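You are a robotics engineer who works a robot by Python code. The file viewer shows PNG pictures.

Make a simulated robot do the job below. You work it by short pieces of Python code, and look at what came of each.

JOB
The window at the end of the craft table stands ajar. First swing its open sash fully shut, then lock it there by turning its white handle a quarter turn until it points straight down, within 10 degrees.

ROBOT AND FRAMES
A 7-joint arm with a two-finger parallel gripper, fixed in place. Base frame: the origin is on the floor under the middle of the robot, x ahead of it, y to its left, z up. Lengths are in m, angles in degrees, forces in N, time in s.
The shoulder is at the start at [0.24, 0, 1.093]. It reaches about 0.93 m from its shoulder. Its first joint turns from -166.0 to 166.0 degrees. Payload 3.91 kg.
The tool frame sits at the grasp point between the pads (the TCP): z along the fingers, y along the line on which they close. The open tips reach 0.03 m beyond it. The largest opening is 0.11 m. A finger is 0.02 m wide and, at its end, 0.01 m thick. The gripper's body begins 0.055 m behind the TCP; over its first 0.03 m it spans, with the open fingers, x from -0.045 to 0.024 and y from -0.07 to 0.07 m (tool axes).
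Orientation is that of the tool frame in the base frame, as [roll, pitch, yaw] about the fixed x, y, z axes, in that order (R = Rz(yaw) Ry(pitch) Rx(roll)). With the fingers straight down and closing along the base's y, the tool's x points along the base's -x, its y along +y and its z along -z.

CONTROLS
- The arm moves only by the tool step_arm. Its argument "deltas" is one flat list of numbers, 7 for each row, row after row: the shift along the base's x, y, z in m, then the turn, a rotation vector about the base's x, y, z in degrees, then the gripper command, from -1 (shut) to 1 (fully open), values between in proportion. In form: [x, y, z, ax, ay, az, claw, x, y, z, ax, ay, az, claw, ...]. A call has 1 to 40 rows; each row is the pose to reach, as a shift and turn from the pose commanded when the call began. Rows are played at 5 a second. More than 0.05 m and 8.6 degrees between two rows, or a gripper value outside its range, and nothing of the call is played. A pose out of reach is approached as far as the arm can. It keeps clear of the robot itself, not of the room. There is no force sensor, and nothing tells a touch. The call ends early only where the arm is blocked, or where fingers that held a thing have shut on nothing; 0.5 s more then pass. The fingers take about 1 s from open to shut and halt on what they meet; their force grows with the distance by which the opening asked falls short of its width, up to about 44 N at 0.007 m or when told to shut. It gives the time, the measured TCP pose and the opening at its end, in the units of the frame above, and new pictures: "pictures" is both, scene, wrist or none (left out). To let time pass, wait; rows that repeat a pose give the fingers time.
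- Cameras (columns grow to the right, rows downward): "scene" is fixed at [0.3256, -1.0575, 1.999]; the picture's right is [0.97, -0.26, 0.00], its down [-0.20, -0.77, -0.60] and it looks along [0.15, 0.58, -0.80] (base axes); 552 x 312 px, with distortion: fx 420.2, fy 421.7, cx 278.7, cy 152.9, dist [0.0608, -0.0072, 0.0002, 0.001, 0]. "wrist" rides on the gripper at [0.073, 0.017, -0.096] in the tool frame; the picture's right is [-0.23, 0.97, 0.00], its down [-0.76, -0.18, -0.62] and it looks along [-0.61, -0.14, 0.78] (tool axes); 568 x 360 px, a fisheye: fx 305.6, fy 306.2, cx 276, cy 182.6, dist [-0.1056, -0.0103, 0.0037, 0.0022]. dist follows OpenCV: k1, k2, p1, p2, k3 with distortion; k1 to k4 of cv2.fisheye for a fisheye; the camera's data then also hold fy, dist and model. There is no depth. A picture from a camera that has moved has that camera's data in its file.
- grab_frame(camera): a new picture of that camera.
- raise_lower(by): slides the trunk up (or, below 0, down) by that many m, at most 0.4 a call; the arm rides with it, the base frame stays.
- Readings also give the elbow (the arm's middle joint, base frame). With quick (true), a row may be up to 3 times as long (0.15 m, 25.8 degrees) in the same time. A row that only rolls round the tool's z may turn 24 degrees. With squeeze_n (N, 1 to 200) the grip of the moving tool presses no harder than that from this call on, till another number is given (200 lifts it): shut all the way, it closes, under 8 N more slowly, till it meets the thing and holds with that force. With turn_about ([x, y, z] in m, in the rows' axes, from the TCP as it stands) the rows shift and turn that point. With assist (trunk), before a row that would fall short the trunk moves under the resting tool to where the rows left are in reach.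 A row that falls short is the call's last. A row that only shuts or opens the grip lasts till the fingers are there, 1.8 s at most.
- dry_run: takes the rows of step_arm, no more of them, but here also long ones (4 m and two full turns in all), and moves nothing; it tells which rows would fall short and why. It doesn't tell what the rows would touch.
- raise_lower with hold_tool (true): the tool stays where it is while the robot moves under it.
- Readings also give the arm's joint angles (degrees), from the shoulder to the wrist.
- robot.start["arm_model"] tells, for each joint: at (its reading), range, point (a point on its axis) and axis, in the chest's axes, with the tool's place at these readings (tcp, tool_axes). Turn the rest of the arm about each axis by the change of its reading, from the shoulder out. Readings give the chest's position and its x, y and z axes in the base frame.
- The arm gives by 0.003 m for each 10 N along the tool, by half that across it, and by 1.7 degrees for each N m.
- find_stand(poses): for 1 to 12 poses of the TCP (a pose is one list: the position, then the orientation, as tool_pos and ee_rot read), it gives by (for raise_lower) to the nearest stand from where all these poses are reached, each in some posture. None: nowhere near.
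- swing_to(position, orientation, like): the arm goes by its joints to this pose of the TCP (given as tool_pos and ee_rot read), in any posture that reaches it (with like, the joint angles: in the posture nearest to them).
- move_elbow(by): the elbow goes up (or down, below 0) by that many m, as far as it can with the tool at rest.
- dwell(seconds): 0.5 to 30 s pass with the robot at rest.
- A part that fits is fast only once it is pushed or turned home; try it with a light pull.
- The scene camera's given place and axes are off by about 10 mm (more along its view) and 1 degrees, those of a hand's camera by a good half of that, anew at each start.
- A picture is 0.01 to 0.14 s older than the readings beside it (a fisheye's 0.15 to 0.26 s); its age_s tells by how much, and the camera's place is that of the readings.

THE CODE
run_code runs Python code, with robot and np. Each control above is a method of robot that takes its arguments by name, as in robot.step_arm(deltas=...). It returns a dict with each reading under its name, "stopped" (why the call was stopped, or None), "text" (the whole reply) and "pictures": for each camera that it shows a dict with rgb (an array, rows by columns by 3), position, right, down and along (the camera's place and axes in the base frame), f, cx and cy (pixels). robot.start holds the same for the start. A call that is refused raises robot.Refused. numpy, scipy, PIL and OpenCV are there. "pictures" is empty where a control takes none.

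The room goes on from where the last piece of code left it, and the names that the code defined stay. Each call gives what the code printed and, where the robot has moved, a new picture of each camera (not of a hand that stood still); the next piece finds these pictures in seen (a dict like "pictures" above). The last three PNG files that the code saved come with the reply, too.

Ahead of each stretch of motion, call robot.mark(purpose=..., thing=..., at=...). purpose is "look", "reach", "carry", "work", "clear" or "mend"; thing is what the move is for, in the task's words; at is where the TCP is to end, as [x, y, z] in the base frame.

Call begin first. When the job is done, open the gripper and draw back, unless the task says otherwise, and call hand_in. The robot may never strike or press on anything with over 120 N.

Request:
begin()

```text
The code runs in /workdir/runs/start0.
clock: 0.0
tool_pos: [0.5181, 0.0117, 1.2103]
ee_rot: [180.0, -0.1, -180.0]
grip_width: 0.11
joint angles: [65.3, 111.4, -44.4, 119.0, -45.4, 113.9, -107.3]
elbow: [0.3969, -0.2872, 1.2475]
trunk travel left (down, up): [-0.608, 0.074]
chest position: [0.1407, -0.0002, 1.093]
chest axes: [[1.0, 0.0, 0.0], [0.0, 1.0, 0.0], [0.0, 0.0, 1.0]]
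at 0 s; pictures: scene, wrist
```

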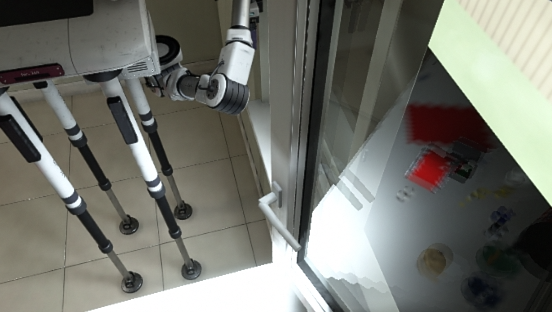

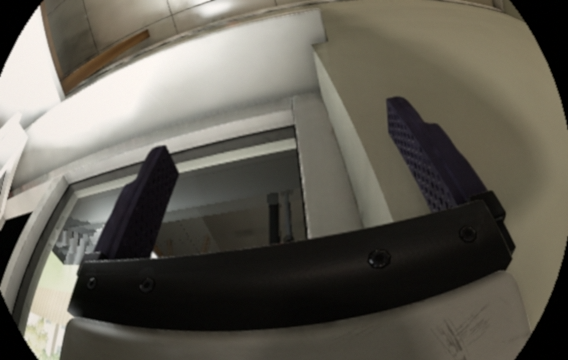

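```python
import cv2, json
from PIL import Image
s=robot.start
print(s.keys())
print(s['arm_model'])
for k,p in s['pictures'].items():
    print(k,{a:b for a,b in p.items() if a!='rgb'})
    im=Image.fromarray(p['rgb']); im.resize((im.width*3,im.height*3),Image.LANCZOS).save(k+'0.png')
```

```text
dict_keys(['stopped', 'text', 'clock', 'tool_pos', 'ee_rot', 'grip_width', 'joint angles', 'elbow', 'trunk travel left (down, up)', 'chest position', 'chest axes', 'pictures', 'arm_model'])
{'at': [65.34, 111.39, -44.38, 119.01, -45.44, 113.89, -107.34], 'range': [[-164.0, 164.0], [-66.0, 124.0], [-147.0, 147.0], [2.0, 147.0], [-164.0, 164.0], [-115.0, 115.0], [-172.0, 172.0]], 'point': [[0.1, 0.0, 0.1], [0.1, 0.0, 0.0], [0.1419, -0.0914, 0.0394], [0.2584, -0.286, 0.1548], [0.3108, -0.2025, 0.2241], [0.3775, 0.0111, 0.3233], [0.3775, 0.0111, 0.2533]], 'axis': [[0.0, 0.0, -1.0], [-0.9088, -0.4172, 0.0], [0.3884, -0.8462, 0.3647], [-0.756, -0.0664, 0.6512], [0.2724, 0.8727, 0.4052], [-0.9545, 0.2982, -0.0003], [0.0004, 0.0001, -1.0]], 'slides': [False, False, False, False, False, False, False], 'tcp': [0.3776, 0.0111, 0.1183], 'tool_axes': [[-1.0, 0.0002, -0.0004], [0.0002, 1.0, 0.0001], [0.0004, 0.0001, -1.0]]}
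scene {'position': array([ 0.3256, -1.0575,  1.999 ]), 'right': array([ 0.9666, -0.2563,  0.    ]), 'down': array([-0.2046, -0.7716, -0.6023]), 'along': array([ 0.1544,  0.5822, -0.7983]), 'f': 420.2, 'cx': 278.7, 'cy': 152.9, 'fy': 421.7, 'dist': array([ 0.0608, -0.0072,  0.0002,  0.001 ,  0.    ]), 'model': 'radial', 'age_s': 0.025}
wrist {'position': array([0.4459, 0.0295, 1.3075]), 'right': array([0.2277, 0.9737, 0.001 ]), 'down': array([ 0.7613, -0.1787,  0.6233]), 'along': array([ 0.6071, -0.1411, -0.782 ]), 'f': 305.6, 'cx': 276.0, 'cy': 182.6, 'fy': 306.2, 'dist': array([-0.1056, -0.0103,  0.0037,  0.0022]), 'model': 'fisheye', 'age_s': 0.179}
at 0 s; pictures: scene0.png, wrist0.png
```

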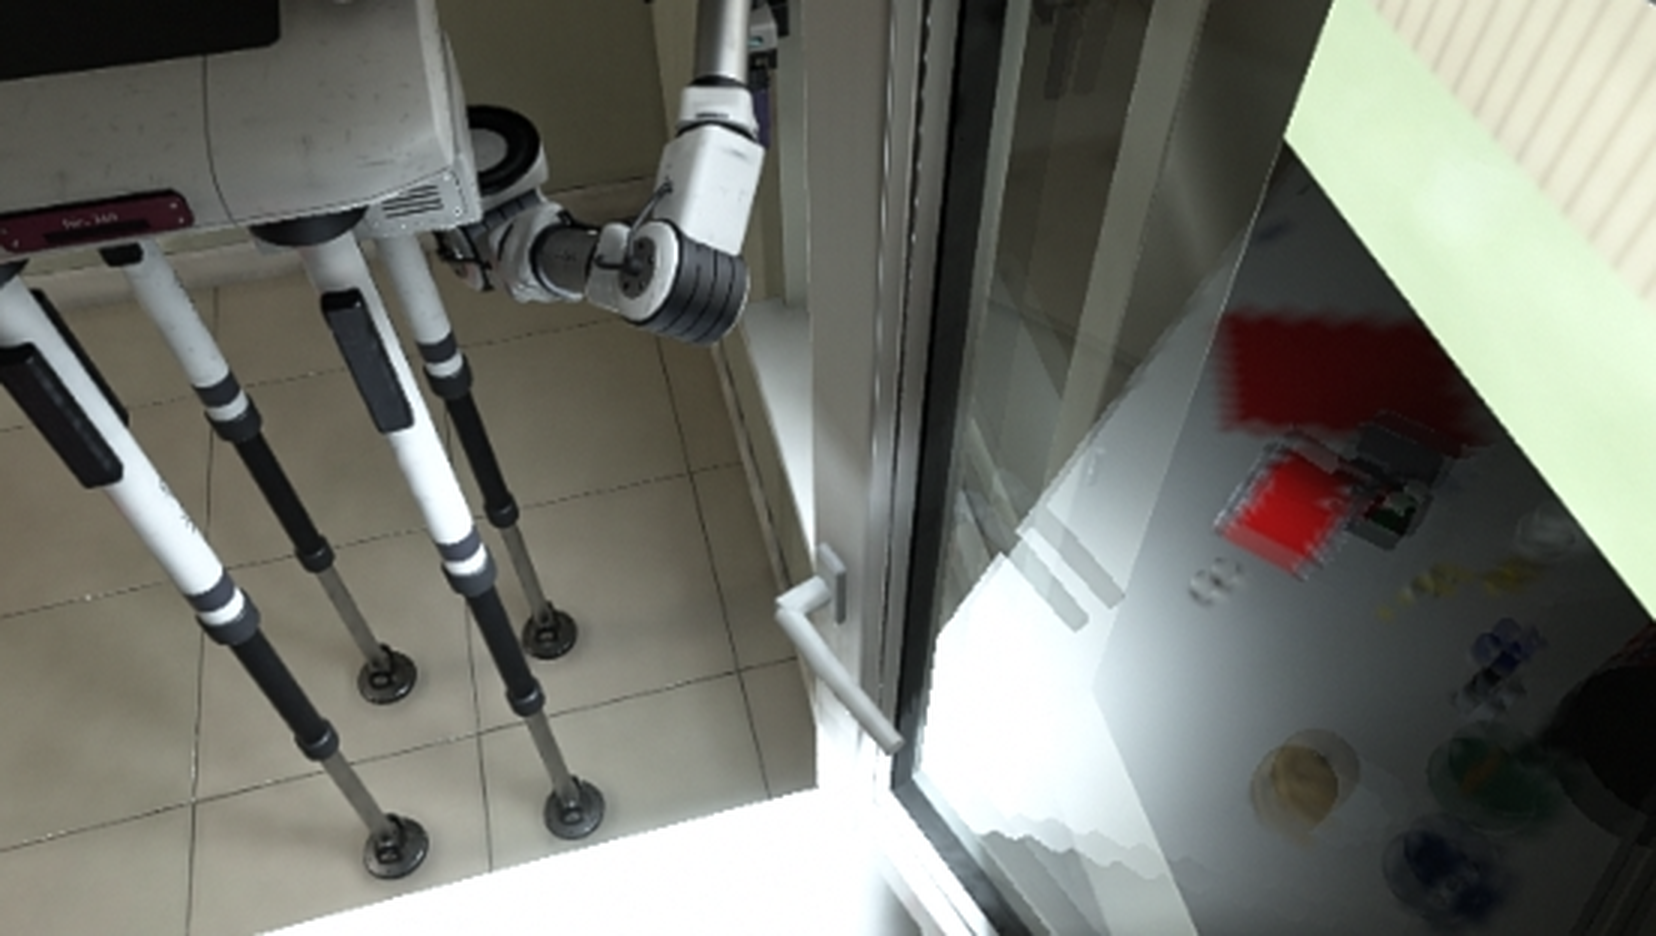

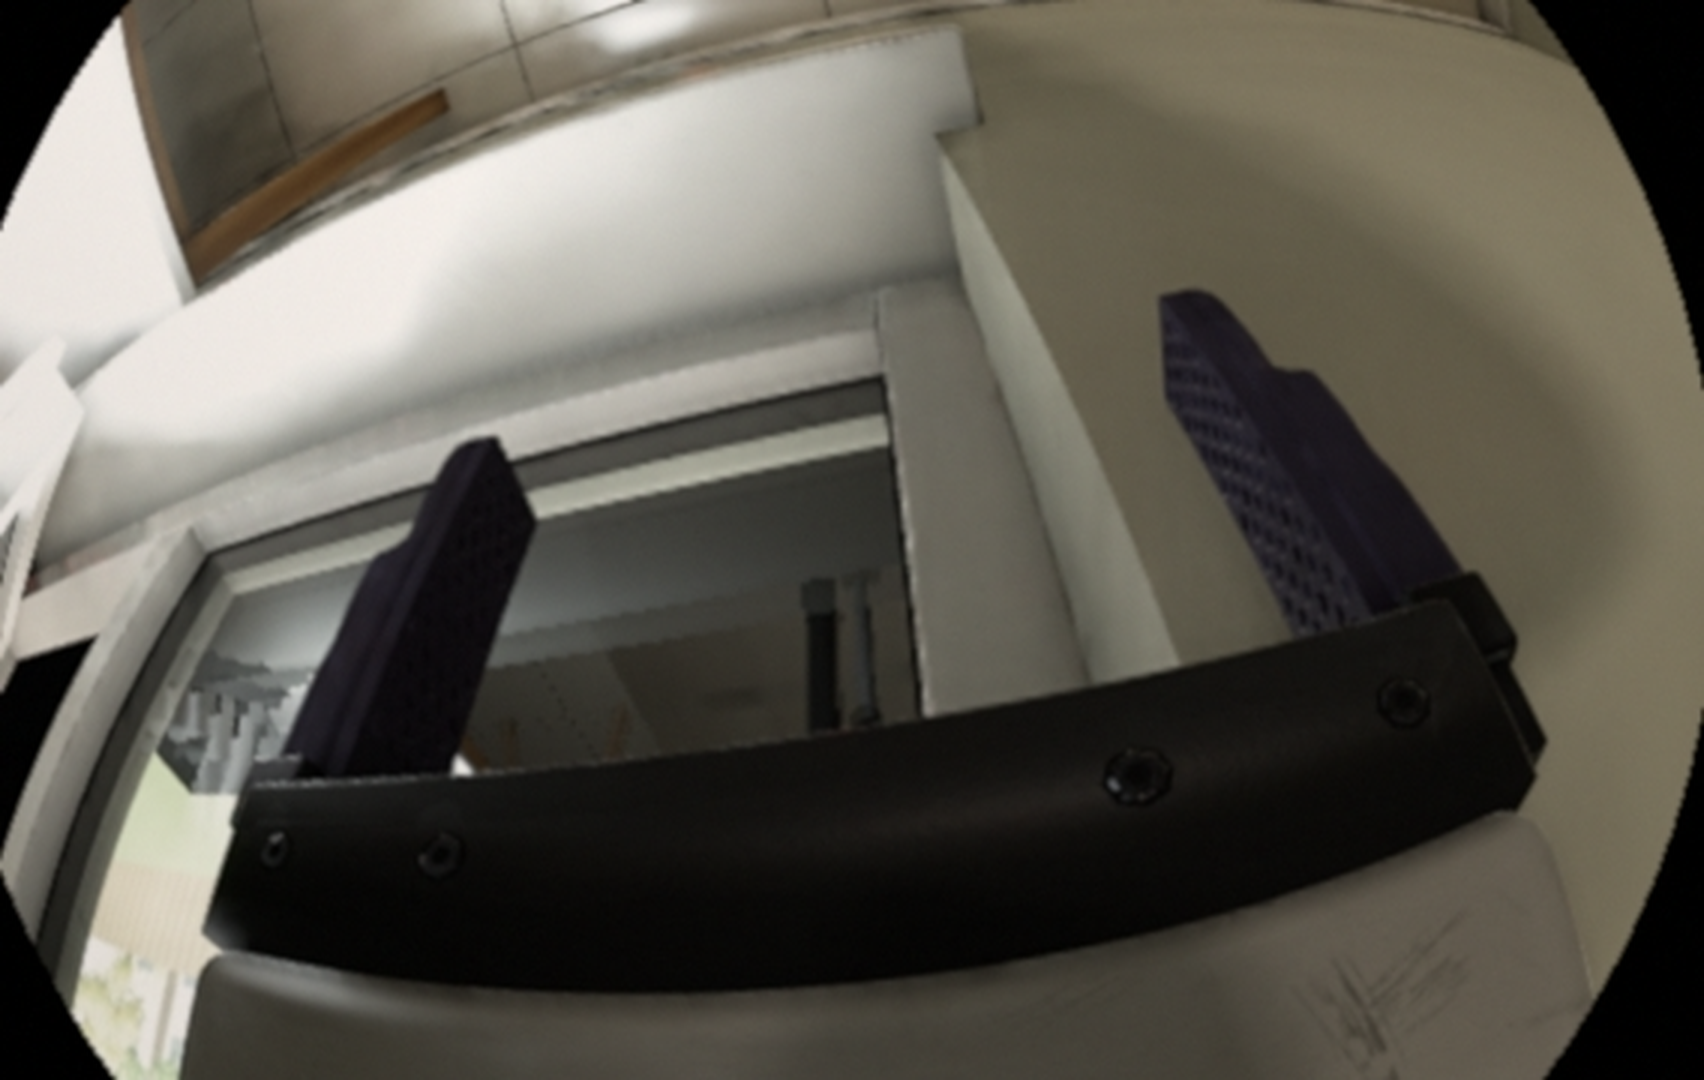

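```python
from scipy.spatial.transform import Rotation as Rot
def avg(cam,n=8):
    fr=[robot.grab_frame(camera=cam)['pictures'][cam] for _ in range(n)]
    p=dict(fr[-1]); p['rgb']=np.mean([f['rgb'].astype(float) for f in fr],0).round().astype(np.uint8); return p
def K(p): return np.array([[p['f'],0,p['cx']],[0,p['fy'],p['cy']],[0,0,1.]])
def RC(p): return np.array([p['right'],p['down'],p['along']]).T
def ray(p,uv):
    uv=np.array(uv,float).reshape(-1,1,2)
    if p['model']=='fisheye': n=cv2.fisheye.undistortPoints(uv,K(p),np.array(p['dist'],float))
    else: n=cv2.undistortPoints(uv,K(p),np.array(p['dist'],float))
    n=n.reshape(-1,2); d=np.c_[n,np.ones(len(n))]@RC(p).T
    d/=np.linalg.norm(d,axis=1)[:,None]
    return d[0] if len(d)==1 else d
def proj(p,X):
    X=np.array(X,float).reshape(-1,3); c=(X-p['position'])@RC(p)
    if p['model']=='fisheye':
        r=np.hypot(c[:,0],c[:,1]); th=np.arctan2(r,c[:,2]); k=p['dist']
        td=th*(1+k[0]*th**2+k[1]*th**4+k[2]*th**6+k[3]*th**8)
        return np.c_[p['f']*td*c[:,0]/np.maximum(r,1e-9)+p['cx'],p['fy']*td*c[:,1]/np.maximum(r,1e-9)+p['cy']]
    return cv2.projectPoints(c.reshape(-1,1,3),np.zeros(3),np.zeros(3),K(p),np.array(p['dist'],float))[0].reshape(-1,2)
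def hit(p,uv,ax,val):
    d=ray(p,uv); return p['position']+d*(val-p['position'][ax])/d[ax]
def tri(obs):
    A=np.zeros((3,3));b=np.zeros(3)
    for p,uv in obs:
        d=ray(p,uv);M=np.eye(3)-np.outer(d,d);A+=M;b+=M@p['position']
    X=np.linalg.solve(A,b); return X,[ (proj(p,X)[0]-uv).round(1) for p,uv in obs]
def crop(p,box,name,s=8,gam=1.0,step=10):
    x0,y0,x1,y1=box
    a=(255*(p['rgb'][y0:y1,x0:x1]/255.)**gam).astype(np.uint8)
    a=cv2.resize(a,None,fx=s,fy=s,interpolation=cv2.INTER_CUBIC)
    for x in range((x0//step+1)*step,x1,step):
        X=int((x-x0+.5)*s); cv2.line(a,(X,0),(X,8),(255,0,0),1); cv2.putText(a,str(x),(X-12,22),0,.4,(255,0,0),1)
        for y in range((y0//step+1)*step,y1,step): cv2.circle(a,(X,int((y-y0+.5)*s)),1,(255,0,0),-1)
    for y in range((y0//step+1)*step,y1,step):
        Y=int((y-y0+.5)*s); cv2.putText(a,str(y),(2,Y+4),0,.4,(255,0,0),1)
    Image.fromarray(a).save(name)
def rect(p,along,name,f=450,W=1400,H=1100,up=(0,0,1),gam=1):
    a=np.array(along,float);a/=np.linalg.norm(a);r=np.cross(a,up);r/=np.linalg.norm(r);d=np.cross(a,r)
    u,v=np.meshgrid(np.arange(W)-W/2,np.arange(H)-H/2)
    D=a+u[...,None]/f*r+v[...,None]/f*d
    uv=proj(p,D.reshape(-1,3)+p['position']).reshape(H,W,2).astype(np.float32)
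    o=cv2.remap((255*(p['rgb']/255.)**gam).astype(np.uint8),uv[...,0],uv[...,1],cv2.INTER_CUBIC)
    Image.fromarray(o).save(name)
    return dict(position=p['position'],right=r,down=d,along=a,f=f,fy=f,cx=W/2,cy=H/2,dist=np.zeros(5),model='radial',rgb=o)
S0=avg('scene');W0=avg('wrist')
crop(S0,(220,150,380,312),'a.png',7,1.5)
R0=rect(W0,(0.6,-0.5,-0.5),'b.png')
crop(W0,(0,60,130,260),'c.png',6,2)
```

```text
at 0 s; pictures: a.png, b.png, c.png
```

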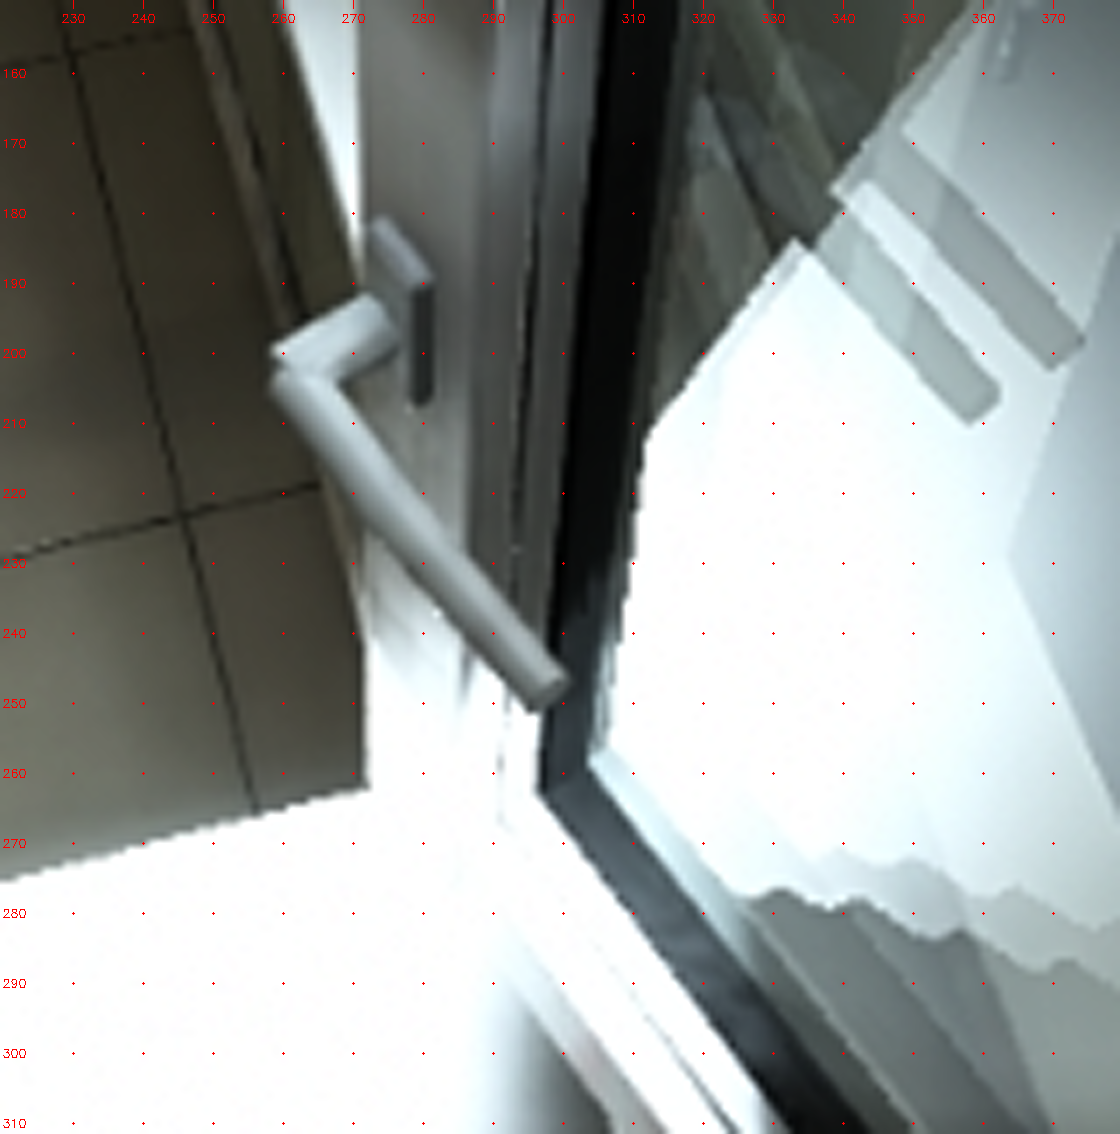

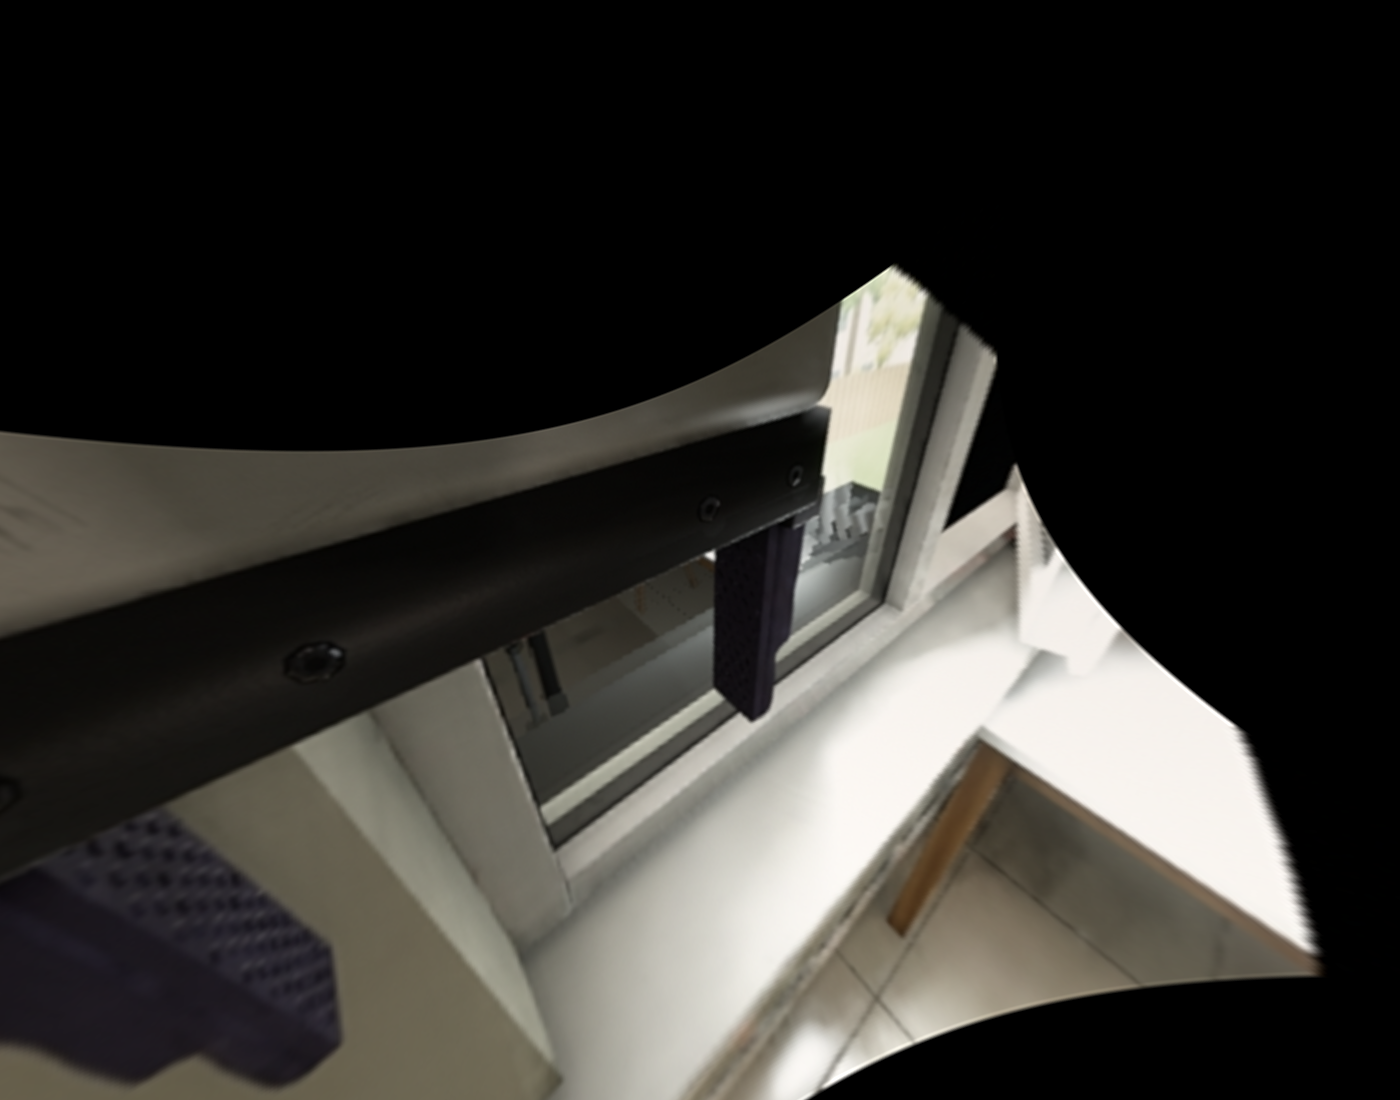

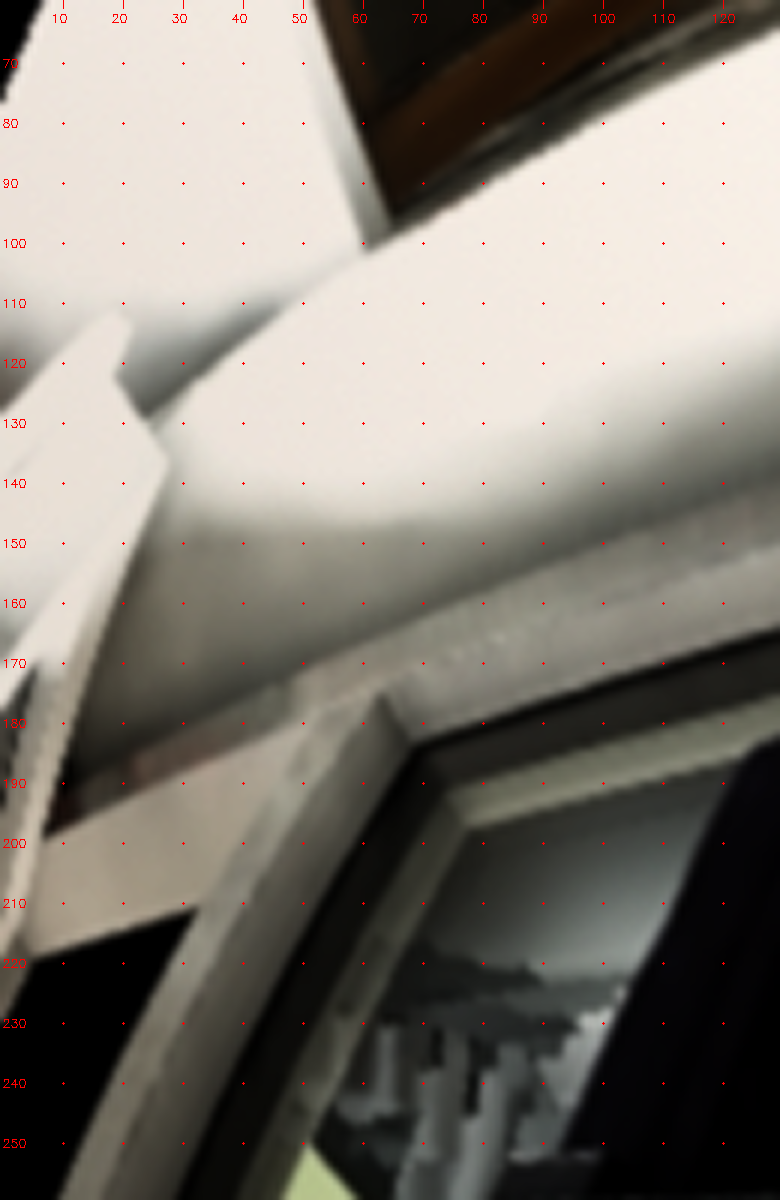

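```python
np.set_printoptions(precision=4,suppress=True)
def plane(p,a,b):
    n=np.cross(ray(p,a),ray(p,b));n/=np.linalg.norm(n);return n,n@p['position']
def line2(P,Q,ax,val):
    d=np.cross(P[0],Q[0]);d/=np.linalg.norm(d)
    return np.linalg.solve(np.array([P[0],Q[0],np.eye(3)[ax]]),[P[1],Q[1],val]),d
print('table',line2(plane(S0,(87,311),(272,262)),plane(W0,(61,100),(51,60)),0,.4))
print('sill',line2(plane(S0,(259.5,150),(270,180)),plane(W0,(66,98),(318,9)),1,-.3))
for z in (0.8,0.85,0.9,.95):
    print(z,'sash corner',hit(W0,(18,111),2,z),hit(W0,(27,136),2,z),'sill',hit(W0,(66,98),2,z),hit(W0,(318,9),2,z),'wall',hit(W0,(312,45),2,z),'frame',hit(W0,(319,90),2,z),hit(W0,(48,172),2,z))
for z in (.9,1.2,1.3,1.35,1.4,1.45):
    a=hit(S0,(262.5,203),2,z);b=hit(S0,(298,248),2,z);c=hit(S0,(275,195),2,z)
    print(z,a,b,c,np.linalg.norm(a-b),np.degrees(np.arctan2(*(b-a)[:2]*[1,-1])))
a=hit(S0,(296.5,263),2,.95);b=hit(S0,(331,311),2,.95);print(a,b,np.degrees(np.arctan2(*(b-a)[:2]*[1,-1])))
print('edge',[hit(S0,(271,200),2,z) for z in (1.2,1.3,1.4)])
print('floor wall',hit(S0,(247,150),2,0),hit(S0,(270,236),2,0))
crop(S0,(200,0,380,160),'a.png',7,.7)
```

```text
table (array([ 0.4   , -0.5425,  0.7313]), array([ 0.9952, -0.0344,  0.0917]))
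sill (array([ 0.4935, -0.3   ,  0.8368]), array([-0.0699, -0.8016,  0.5938]))
0.8 sash corner [ 0.4349 -0.6928  0.8   ] [ 0.5204 -0.6991  0.8   ] sill [ 0.4961 -0.4659  0.8   ] [0.5006 0.0882 0.8   ] wall [0.5653 0.0645 0.8   ] frame [0.6522 0.0606 0.8   ] [ 0.6546 -0.6835  0.8   ]
0.85 sash corner [ 0.436  -0.6216  0.85  ] [ 0.513  -0.6273  0.85  ] sill [ 0.4912 -0.4171  0.85  ] [0.4952 0.0825 0.85  ] wall [0.5535 0.0611 0.85  ] frame [0.6319 0.0575 0.85  ] [ 0.634  -0.6133  0.85  ]
0.9 sash corner [ 0.437  -0.5505  0.9   ] [ 0.5057 -0.5555  0.9   ] sill [ 0.4862 -0.3682  0.9   ] [0.4898 0.0767 0.9   ] wall [0.5417 0.0576 0.9   ] frame [0.6115 0.0544 0.9   ] [ 0.6135 -0.543   0.9   ]
0.95 sash corner [ 0.4381 -0.4793  0.95  ] [ 0.4984 -0.4837  0.95  ] sill [ 0.4813 -0.3194  0.95  ] [0.4844 0.0709 0.95  ] wall [0.53   0.0542 0.95  ] frame [0.5912 0.0514 0.95  ] [ 0.5929 -0.4728  0.95  ]
0.9 [ 0.4429 -0.4251  0.9   ] [ 0.5052 -0.5901  0.9   ] [ 0.4862 -0.4078  0.9   ] 0.17637705987702557 20.68284909281479
1.2 [ 0.4109 -0.5977  1.2   ] [ 0.4562 -0.7177  1.2   ] [ 0.4424 -0.5851  1.2   ] 0.12823045572497122 20.682849092814756
1.3 [ 0.4002 -0.6553  1.3   ] [ 0.4399 -0.7602  1.3   ] [ 0.4278 -0.6443  1.3   ] 0.1121815876742864 20.682849092814788
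1.35 [ 0.3949 -0.6841  1.35  ] [ 0.4317 -0.7815  1.35  ] [ 0.4205 -0.6738  1.35  ] 0.10415715364894414 20.682849092814777
1.4 [ 0.3896 -0.7128  1.4   ] [ 0.4235 -0.8028  1.4   ] [ 0.4132 -0.7034  1.4   ] 0.09613271962360176 20.682849092814752
1.45 [ 0.3842 -0.7416  1.45  ] [ 0.4153 -0.824   1.45  ] [ 0.4058 -0.7329  1.45  ] 0.0881082855982593 20.68284909281478
[ 0.4815 -0.6501  0.95  ] [ 0.5283 -0.7864  0.95  ] 18.936547169250495
edge [array([ 0.4307, -0.5952,  1.2   ]), array([ 0.4176, -0.6531,  1.3   ]), array([ 0.4044, -0.7109,  1.4   ])]
floor wall [0.5343 0.47   0.    ] [ 0.531  -0.1071  0.    ]
at 0 s; pictures: a.png
```

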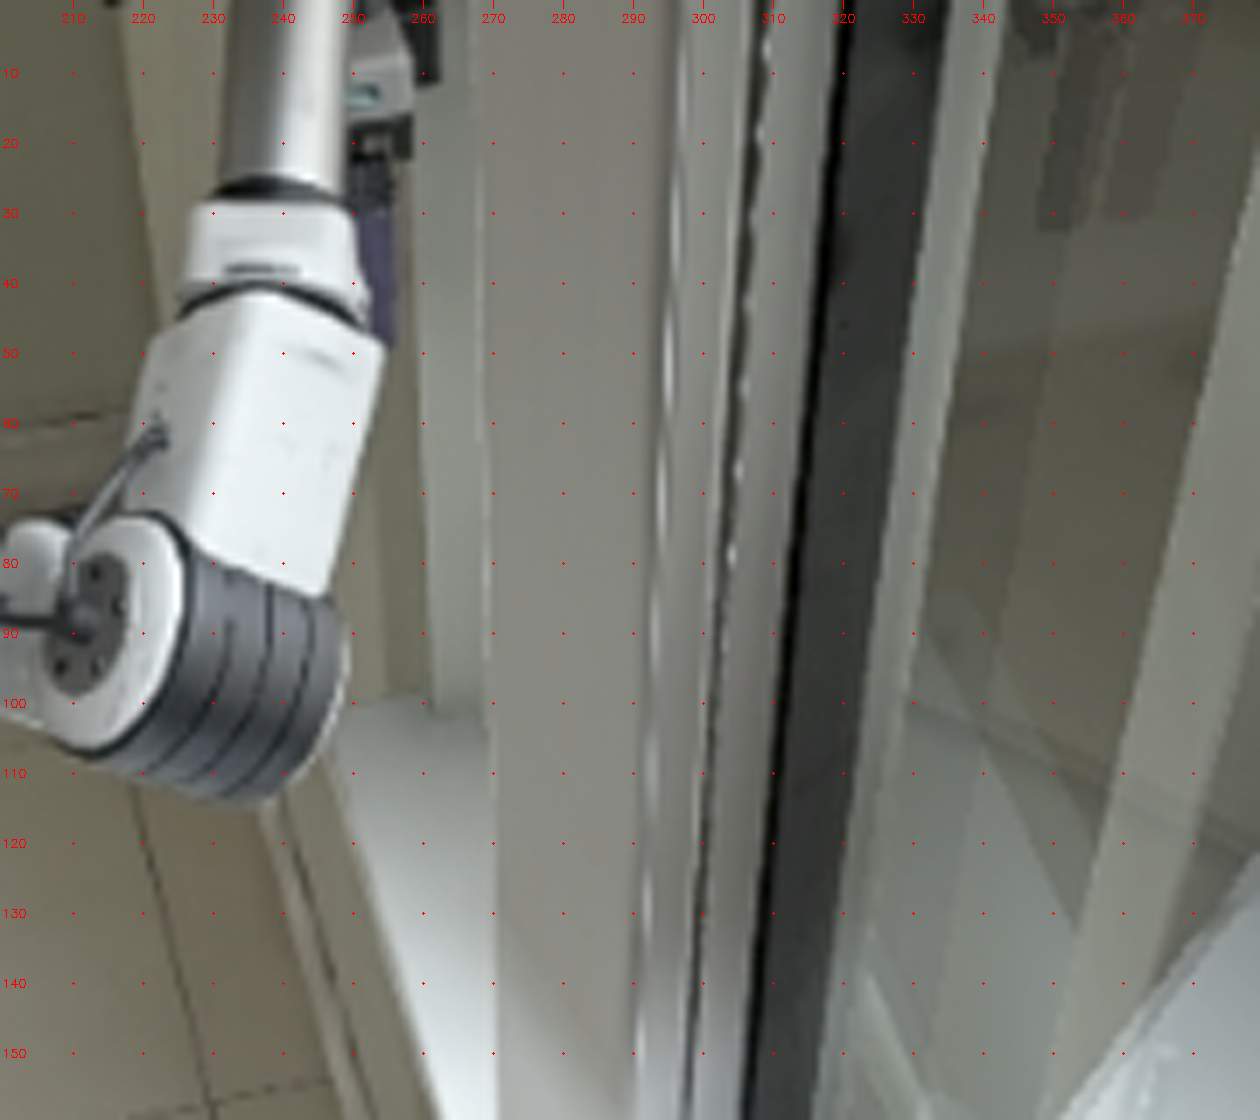

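```python
print(tri([(S0,(262,101.5)),(W0,(312,45))]))
from scipy.spatial.transform import Slerp
AM=s['arm_model']
def fk(q,chest):
    R=np.eye(3);t=np.zeros(3);pts=[]
    for i in range(7):
        p=np.array(AM['point'][i]);a=np.array(AM['axis'][i]);a/=np.linalg.norm(a)
        pts.append(R@p+t+chest)
        Ri=Rot.from_rotvec(a*np.radians(q[i]-AM['at'][i])).as_matrix()
        t=t+R@(p-Ri@p);R=R@Ri
    return R@np.array(AM['tcp'])+t+chest,R@np.array(AM['tool_axes']).T,np.array(pts)
def toolR(yaw,roll=0,sign=1):
    B=Rot.from_matrix(np.array([[0,sign,0],[0,0,sign],[1,0,0]],float).T)
    return Rot.from_euler('x',roll,degrees=True)*Rot.from_euler('z',yaw,degrees=True)*B
def eul(R): return R.as_euler('xyz',degrees=True)
cur_p=np.array(s['tool_pos']);cur_R=Rot.from_euler('xyz',s['ee_rot'],degrees=True)
def rows(poses):
    o=[]
    for p,R,g in poses: o+=list(np.array(p)-cur_p)+list((R*cur_R.inv()).as_rotvec(degrees=True))+[g]
    return [float(x) for x in o]
def seg(p0,R0,p1,R1,n,g0=1,g1=None):
    sl=Slerp([0,1],Rot.concatenate([R0,R1]));g1=g0 if g1 is None else g1
    return [(np.array(p0)+(np.array(p1)-p0)*t,sl(t),g0+(g1-g0)*t) for t in np.arange(1,n+1)/n]
for sign in (1,-1):
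    A=seg(cur_p,cur_R,[.39,-.45,1.22],toolR(-15,0,sign),20)
    A+=seg(*A[-1][:2],[.35,-.63,1.22],toolR(5,0,sign),5)
    A+=seg(*A[-1][:2],[.42,-.65,1.22],toolR(5,0,sign),2)
    A+=seg(*A[-1][:2],[.555,-.62,1.22],toolR(-15,0,sign),3)
    A+=seg(*A[-1][:2],[.555,-.57,1.17],toolR(-15,90,sign),9)
    print(sign,robot.dry_run(deltas=rows(A))['text'])
for yaw in (0,5,10,15,20):
    print(yaw,robot.find_stand(poses=[[.42,-.65,1.22]+list(eul(toolR(yaw)))])['text'])
```

```text
(array([0.5585, 0.0632, 0.8161]), [array([ 0.7, -0.3]), array([-0.4, -1.6])])
1 would fall short: row 39 (row 39: joint 6 at its end (1 is at the shoulder); short by 0.005 m and 283.0 degrees; another posture of the arm reaches the last pose; with assist the robot looks for a place from which the rows are in reach)
-1 would fall short: row 4, 5, 6, 7, 8, 9, 10, 11, 12, 13, 14, 15, 16, 17, 18, 19, 20, 21, 22, 23, 24, 25, 26, 27, 28, 29, 30, 31, 32, 33, 34, 35, 36, 37, 38, 39 (row 4: the arm would meet the robot's body; short by 0.025 m and 6.0 degrees; another posture of the arm reaches the last pose; with assist the robot looks for a place from which the rows are in reach)
0 by: 0.0
5 by: 0.0
10 by: None
15 by: None
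20 by: None
at 0 s; pictures: scene, wrist
```

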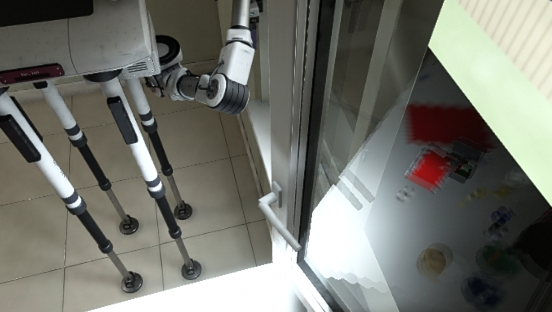

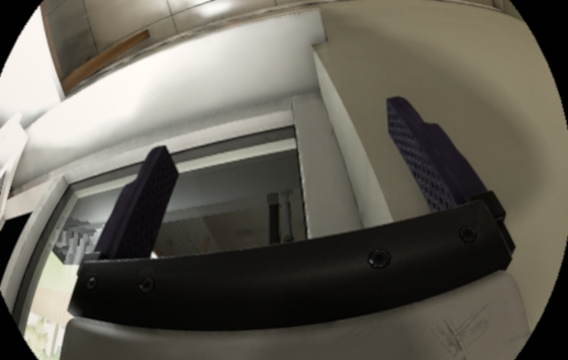

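```python
def simik(q,poses,chest,show=True):
    q=np.array(q,float)
    for k,(p,R,g) in enumerate(poses):
        for it in range(60):
            x,Rm,pts=fk(q,chest)
            e=np.r_[p-x,0.3*(R*Rot.from_matrix(Rm).inv()).as_rotvec()]
            if np.linalg.norm(e)<1e-4:break
            J=np.zeros((6,7))
            for i in range(7):
                dq=q.copy();dq[i]+=.01;x2,R2,_=fk(dq,chest)
                J[:,i]=np.r_[x2-x,.3*Rot.from_matrix(R2@Rm.T).as_rotvec()]/np.radians(.01)
            q+=np.degrees(J.T@np.linalg.solve(J@J.T+1e-4*np.eye(6),e))*.5
        if show: print(k+1,np.round(p,3),q.round(0),'elb',pts[3].round(2),'wr',pts[5].round(2),round(np.linalg.norm(e),4))
    return q
ch=np.array(s['chest position'])
A=seg(cur_p,cur_R,[.39,-.45,1.22],toolR(-15),18)
A+=seg(*A[-1][:2],[.35,-.63,1.22],toolR(5),5)
A+=seg(*A[-1][:2],[.42,-.64,1.22],toolR(5),2)
A+=seg(*A[-1][:2],[.57,-.62,1.22],toolR(-15),3)
A+=seg(*A[-1][:2],[.57,-.57,1.17],toolR(-15,90),9)
simik(s['joint angles'],A,ch)
```

```text
1 [ 0.511 -0.014  1.211] [  71.  108.  -40.  122.  -47.  113. -106.] elb [ 0.37 -0.31  1.23] wr [ 0.49 -0.03  1.41] 0.0001
2 [ 0.504 -0.04   1.211] [  76.  104.  -36.  124.  -49.  112. -105.] elb [ 0.34 -0.33  1.21] wr [ 0.47 -0.06  1.41] 0.0001
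3 [ 0.497 -0.065  1.212] [  81.   99.  -33.  126.  -51.  111. -105.] elb [ 0.31 -0.34  1.18] wr [ 0.45 -0.1   1.41] 0.0001
4 [ 0.49  -0.091  1.212] [  85.   95.  -30.  128.  -53.  110. -105.] elb [ 0.29 -0.35  1.15] wr [ 0.42 -0.13  1.4 ] 0.0001
5 [ 0.483 -0.117  1.213] [  89.   90.  -27.  129.  -56.  110. -105.] elb [ 0.26 -0.36  1.13] wr [ 0.4  -0.16  1.39] 0.0001
6 [ 0.475 -0.142  1.214] [  93.   86.  -25.  129.  -58.  109. -105.] elb [ 0.24 -0.36  1.1 ] wr [ 0.37 -0.19  1.38] 0.0001
7 [ 0.468 -0.168  1.214] [  96.   81.  -23.  130.  -61.  108. -106.] elb [ 0.22 -0.36  1.07] wr [ 0.35 -0.21  1.37] 0.0001
8 [ 0.461 -0.194  1.215] [  98.   77.  -21.  130.  -63.  107. -106.] elb [ 0.2  -0.36  1.04] wr [ 0.33 -0.24  1.36] 0.0001
9 [ 0.454 -0.219  1.215] [ 100.   73.  -19.  129.  -66.  106. -107.] elb [ 0.19 -0.35  1.02] wr [ 0.3  -0.26  1.35] 0.0001
10 [ 0.447 -0.245  1.216] [ 102.   69.  -18.  129.  -69.  104. -107.] elb [ 0.18 -0.34  0.99] wr [ 0.28 -0.28  1.33] 0.0001
11 [ 0.44  -0.27   1.216] [ 104.   65.  -16.  128.  -72.  103. -108.] elb [ 0.17 -0.33  0.97] wr [ 0.27 -0.3   1.32] 0.0001
12 [ 0.433 -0.296  1.217] [ 105.   62.  -15.  127.  -75.  100. -108.] elb [ 0.16 -0.33  0.95] wr [ 0.25 -0.32  1.3 ] 0.0001
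13 [ 0.426 -0.322  1.217] [ 106.   59.  -14.  126.  -78.   98. -108.] elb [ 0.16 -0.32  0.94] wr [ 0.23 -0.34  1.29] 0.0001
14 [ 0.418 -0.347  1.218] [ 106.   56.  -13.  125.  -81.   95. -107.] elb [ 0.16 -0.31  0.92] wr [ 0.22 -0.35  1.27] 0.0001
15 [ 0.411 -0.373  1.218] [ 107.   54.  -12.  124.  -84.   92. -106.] elb [ 0.16 -0.3   0.91] wr [ 0.21 -0.36  1.26] 0.0001
16 [ 0.404 -0.399  1.219] [ 107.   51.  -11.  123.  -87.   89. -105.] elb [ 0.16 -0.29  0.9 ] wr [ 0.2  -0.38  1.25] 0.0001
17 [ 0.397 -0.424  1.219] [ 106.   50.  -11.  122.  -90.   85. -103.] elb [ 0.16 -0.29  0.89] wr [ 0.2  -0.39  1.23] 0.0001
18 [ 0.39 -0.45  1.22] [ 106.   48.  -10.  120.  -94.   82. -101.] elb [ 0.17 -0.28  0.88] wr [ 0.19 -0.4   1.22] 0.0001
19 [ 0.382 -0.486  1.22 ] [ 105.   51.   -9.  111.  -89.   83. -109.] elb [ 0.17 -0.29  0.89] wr [ 0.18 -0.45  1.22] 0.0001
20 [ 0.374 -0.522  1.22 ] [ 105.   55.   -8.  100.  -85.   85. -116.] elb [ 0.17 -0.31  0.91] wr [ 0.17 -0.5   1.22] 0.0001
21 [ 0.366 -0.558  1.22 ] [ 104.   59.   -8.   88.  -81.   88. -124.] elb [ 0.17 -0.32  0.94] wr [ 0.16 -0.55  1.22] 0.0001
22 [ 0.358 -0.594  1.22 ] [ 103.   65.   -7.   74.  -78.   92. -131.] elb [ 0.17 -0.33  0.97] wr [ 0.15 -0.6   1.22] 0.0001
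23 [ 0.35 -0.63  1.22] [ 102.   73.   -7.   57.  -75.   97. -140.] elb [ 0.17 -0.35  1.02] wr [ 0.15 -0.65  1.22] 0.0001
24 [ 0.385 -0.635  1.22 ] [  99.   73.   -8.   57.  -77.   94. -141.] elb [ 0.19 -0.35  1.02] wr [ 0.18 -0.65  1.22] 0.0001
25 [ 0.42 -0.64  1.22] [  96.   74.   -9.   55.  -78.   92. -142.] elb [ 0.21 -0.35  1.02] wr [ 0.22 -0.66  1.22] 0.0001
26 [ 0.47  -0.633  1.22 ] [  94.   69.  -11.   67.  -84.   81. -135.] elb [ 0.22 -0.35  0.99] wr [ 0.27 -0.63  1.22] 0.0001
27 [ 0.52  -0.627  1.22 ] [  92.   66.  -14.   75.  -92.   72. -129.] elb [ 0.24 -0.34  0.98] wr [ 0.32 -0.6   1.22] 0.0001
28 [ 0.57 -0.62  1.22] [  89.   64.  -18.   80. -101.   63. -121.] elb [ 0.26 -0.34  0.96] wr [ 0.37 -0.57  1.22] 0.0001
29 [ 0.57  -0.614  1.214] [  89.   64.  -19.   81. -103.   65. -109.] elb [ 0.26 -0.34  0.96] wr [ 0.37 -0.56  1.22] 0.0001
30 [ 0.57  -0.609  1.209] [  89.   64.  -19.   82. -104.   68.  -99.] elb [ 0.26 -0.34  0.97] wr [ 0.37 -0.56  1.23] 0.0001
31 [ 0.57  -0.603  1.203] [  89.   64.  -19.   82. -104.   71.  -89.] elb [ 0.26 -0.34  0.97] wr [ 0.37 -0.56  1.23] 0.0001
32 [ 0.57  -0.598  1.198] [  89.   64.  -19.   82. -104.   73.  -79.] elb [ 0.26 -0.34  0.97] wr [ 0.37 -0.56  1.23] 0.0001
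33 [ 0.57  -0.592  1.192] [  89.   65.  -19.   82. -103.   76.  -69.] elb [ 0.26 -0.34  0.97] wr [ 0.37 -0.56  1.23] 0.0001
34 [ 0.57  -0.587  1.187] [  89.   65.  -18.   81. -102.   78.  -60.] elb [ 0.26 -0.34  0.97] wr [ 0.37 -0.56  1.23] 0.0001
35 [ 0.57  -0.581  1.181] [  89.   65.  -18.   81. -101.   81.  -52.] elb [ 0.26 -0.34  0.97] wr [ 0.37 -0.56  1.23] 0.0001
36 [ 0.57  -0.576  1.176] [ 88.  65. -17.  80. -99.  83. -43.] elb [ 0.26 -0.34  0.97] wr [ 0.37 -0.57  1.23] 0.0001
37 [ 0.57 -0.57  1.17] [ 88.  64. -17.  79. -97.  85. -34.] elb [ 0.26 -0.34  0.97] wr [ 0.37 -0.57  1.22] 0.0001
at 0 s; pictures: none, as the robot has not moved
```

```python
def ease(n,a=0.2):
    t=np.arange(1,n+1)/n; v=1/(1-a)
    return np.where(t<a,v*t*t/(2*a),np.where(t>1-a,1-v*(1-t)**2/(2*a),v*(t-a/2)))
def eseg(p0,R0,p1,R1,n,g0=1,g1=None):
    sl=Slerp([0,1],Rot.concatenate([R0,R1]));g1=g0 if g1 is None else g1
    return [(np.array(p0)+(np.array(p1)-p0)*t,sl(min(t,1)),g0+(g1-g0)*t) for t in ease(n)]
def go(poses,**k):
    global cur_p,cur_R,last
    last=robot.step_arm(deltas=rows(poses),**k);print(last['text'])
    cur_p,cur_R=np.array(poses[-1][0]),poses[-1][1]
    print('cmd',cur_p,'err',np.array(last['tool_pos'])-cur_p,(Rot.from_euler('xyz',last['ee_rot'],degrees=True)*cur_R.inv()).as_rotvec(degrees=True))
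    return last
A=eseg(cur_p,cur_R,[.38,-.46,1.27],toolR(-12),20)
d=robot.dry_run(deltas=rows(A));print(d['text'])
if 'would fall short' not in d['text']:
    robot.mark(purpose='reach',thing='white window handle',at=[.38,-.46,1.27])
    go(A)
    S1=avg('scene');W1=avg('wrist')
    R1=rect(W1,(0.6,-0.8,-0.1),'b.png',f=600)
```

```text
every row is in reach
clock: 4.4
tool_pos: [0.3787, -0.4619, 1.2717]
ee_rot: [90.2, 0.1, 77.9]
grip_width: 0.11
joint angles: [113.0, 58.4, -16.3, 112.5, -85.4, 76.9, -101.1]
elbow: [0.1245, -0.3049, 0.9335]
joints allow a turn about the tool's z of: [30.0, -70.0]
trunk travel left (down, up): [-0.608, 0.074]
chest position: [0.1407, -0.0002, 1.0932]
chest axes: [[1.0, 0.0, 0.0], [0.0, 1.0, 0.0], [0.0, 0.0, 1.0]]
cmd [ 0.38 -0.46  1.27] err [-0.0013 -0.0019  0.0017] [-0.056   0.2165 -0.1002]
at 4 s; pictures: scene, wrist, b.png
```

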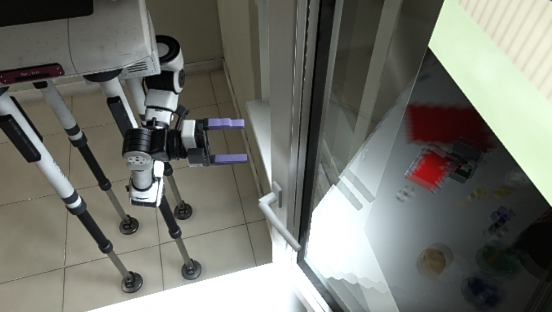

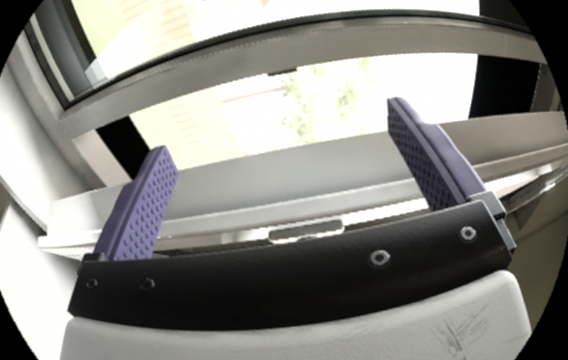

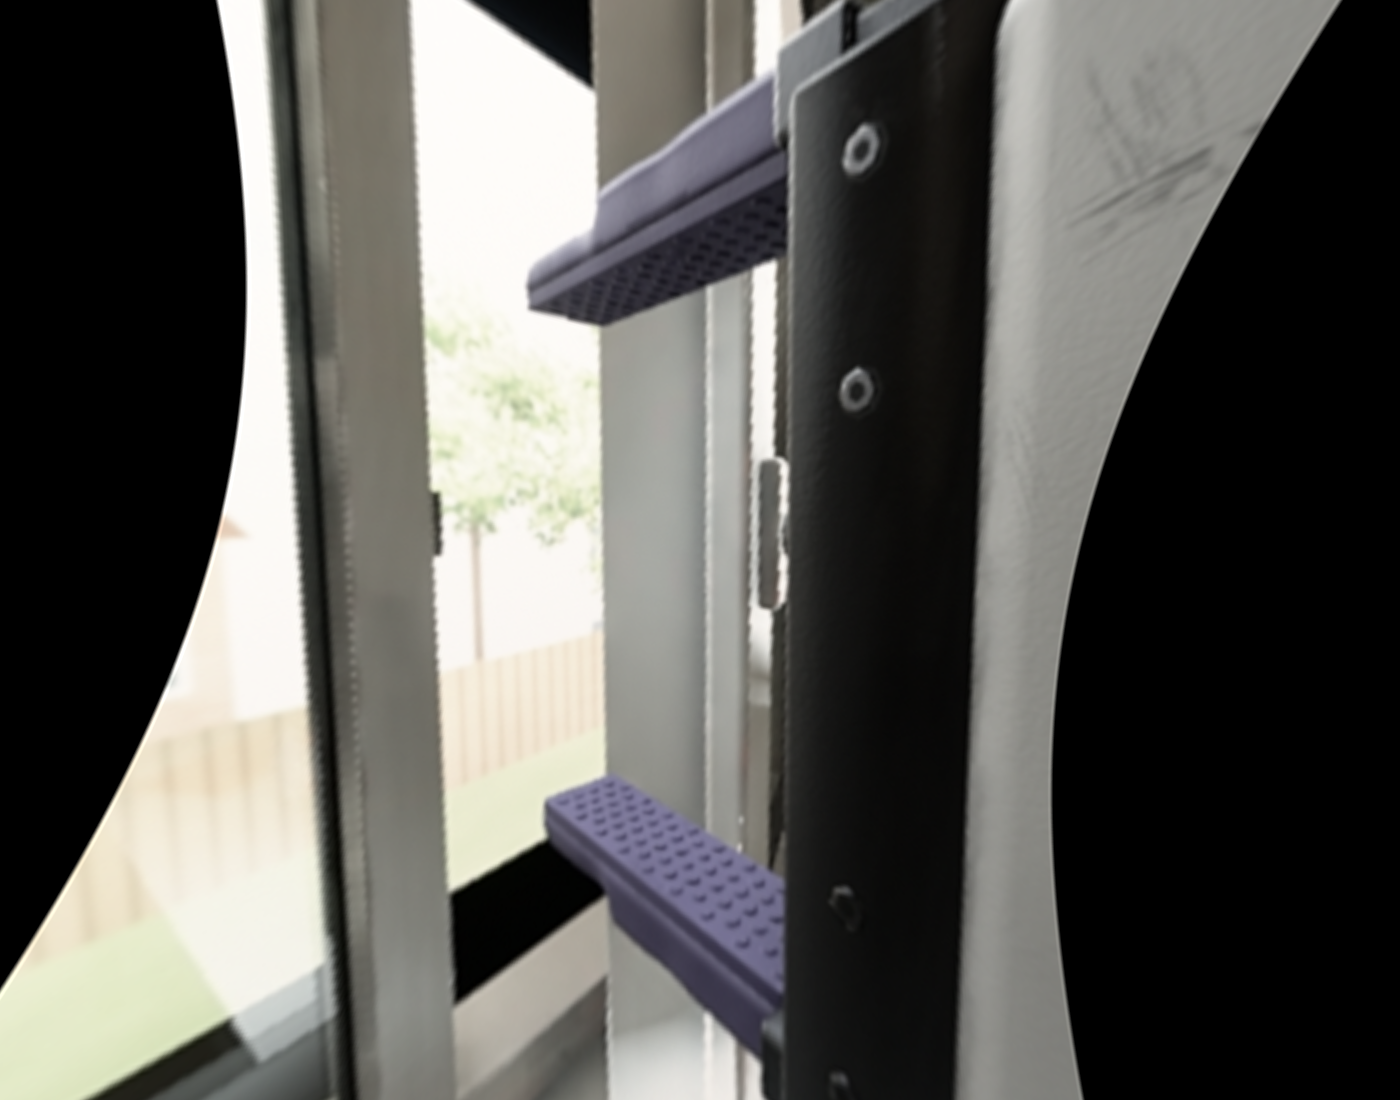

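```python
L1=last
def tool(L): return np.array(L['tool_pos']),Rot.from_euler('xyz',L['ee_rot'],degrees=True)
def tips(L):
    p,R=tool(L);w=L['grip_width']/2
    return p+R.apply([[x,y,.03] for y in (w,-w) for x in (.01,-.01)])
print(proj(S1,tips(L1)),proj(W1,tips(L1)))
crop(S1,(190,105,310,225),'a.png',9,1)
crop(W1,(250,190,370,260),'b.png',10,1.5)
crop(W1,(0,90,190,290),'c.png',6,2)
```

```text
[[245.1826 117.8581]
 [245.1855 124.9645]
 [248.0131 149.3876]
 [248.047  156.2383]] [[389.0922 106.1458]
 [390.6832 141.5548]
 [169.4018 150.7211]
 [184.021  180.9207]]
at 4 s; pictures: a.png, b.png, c.png
```

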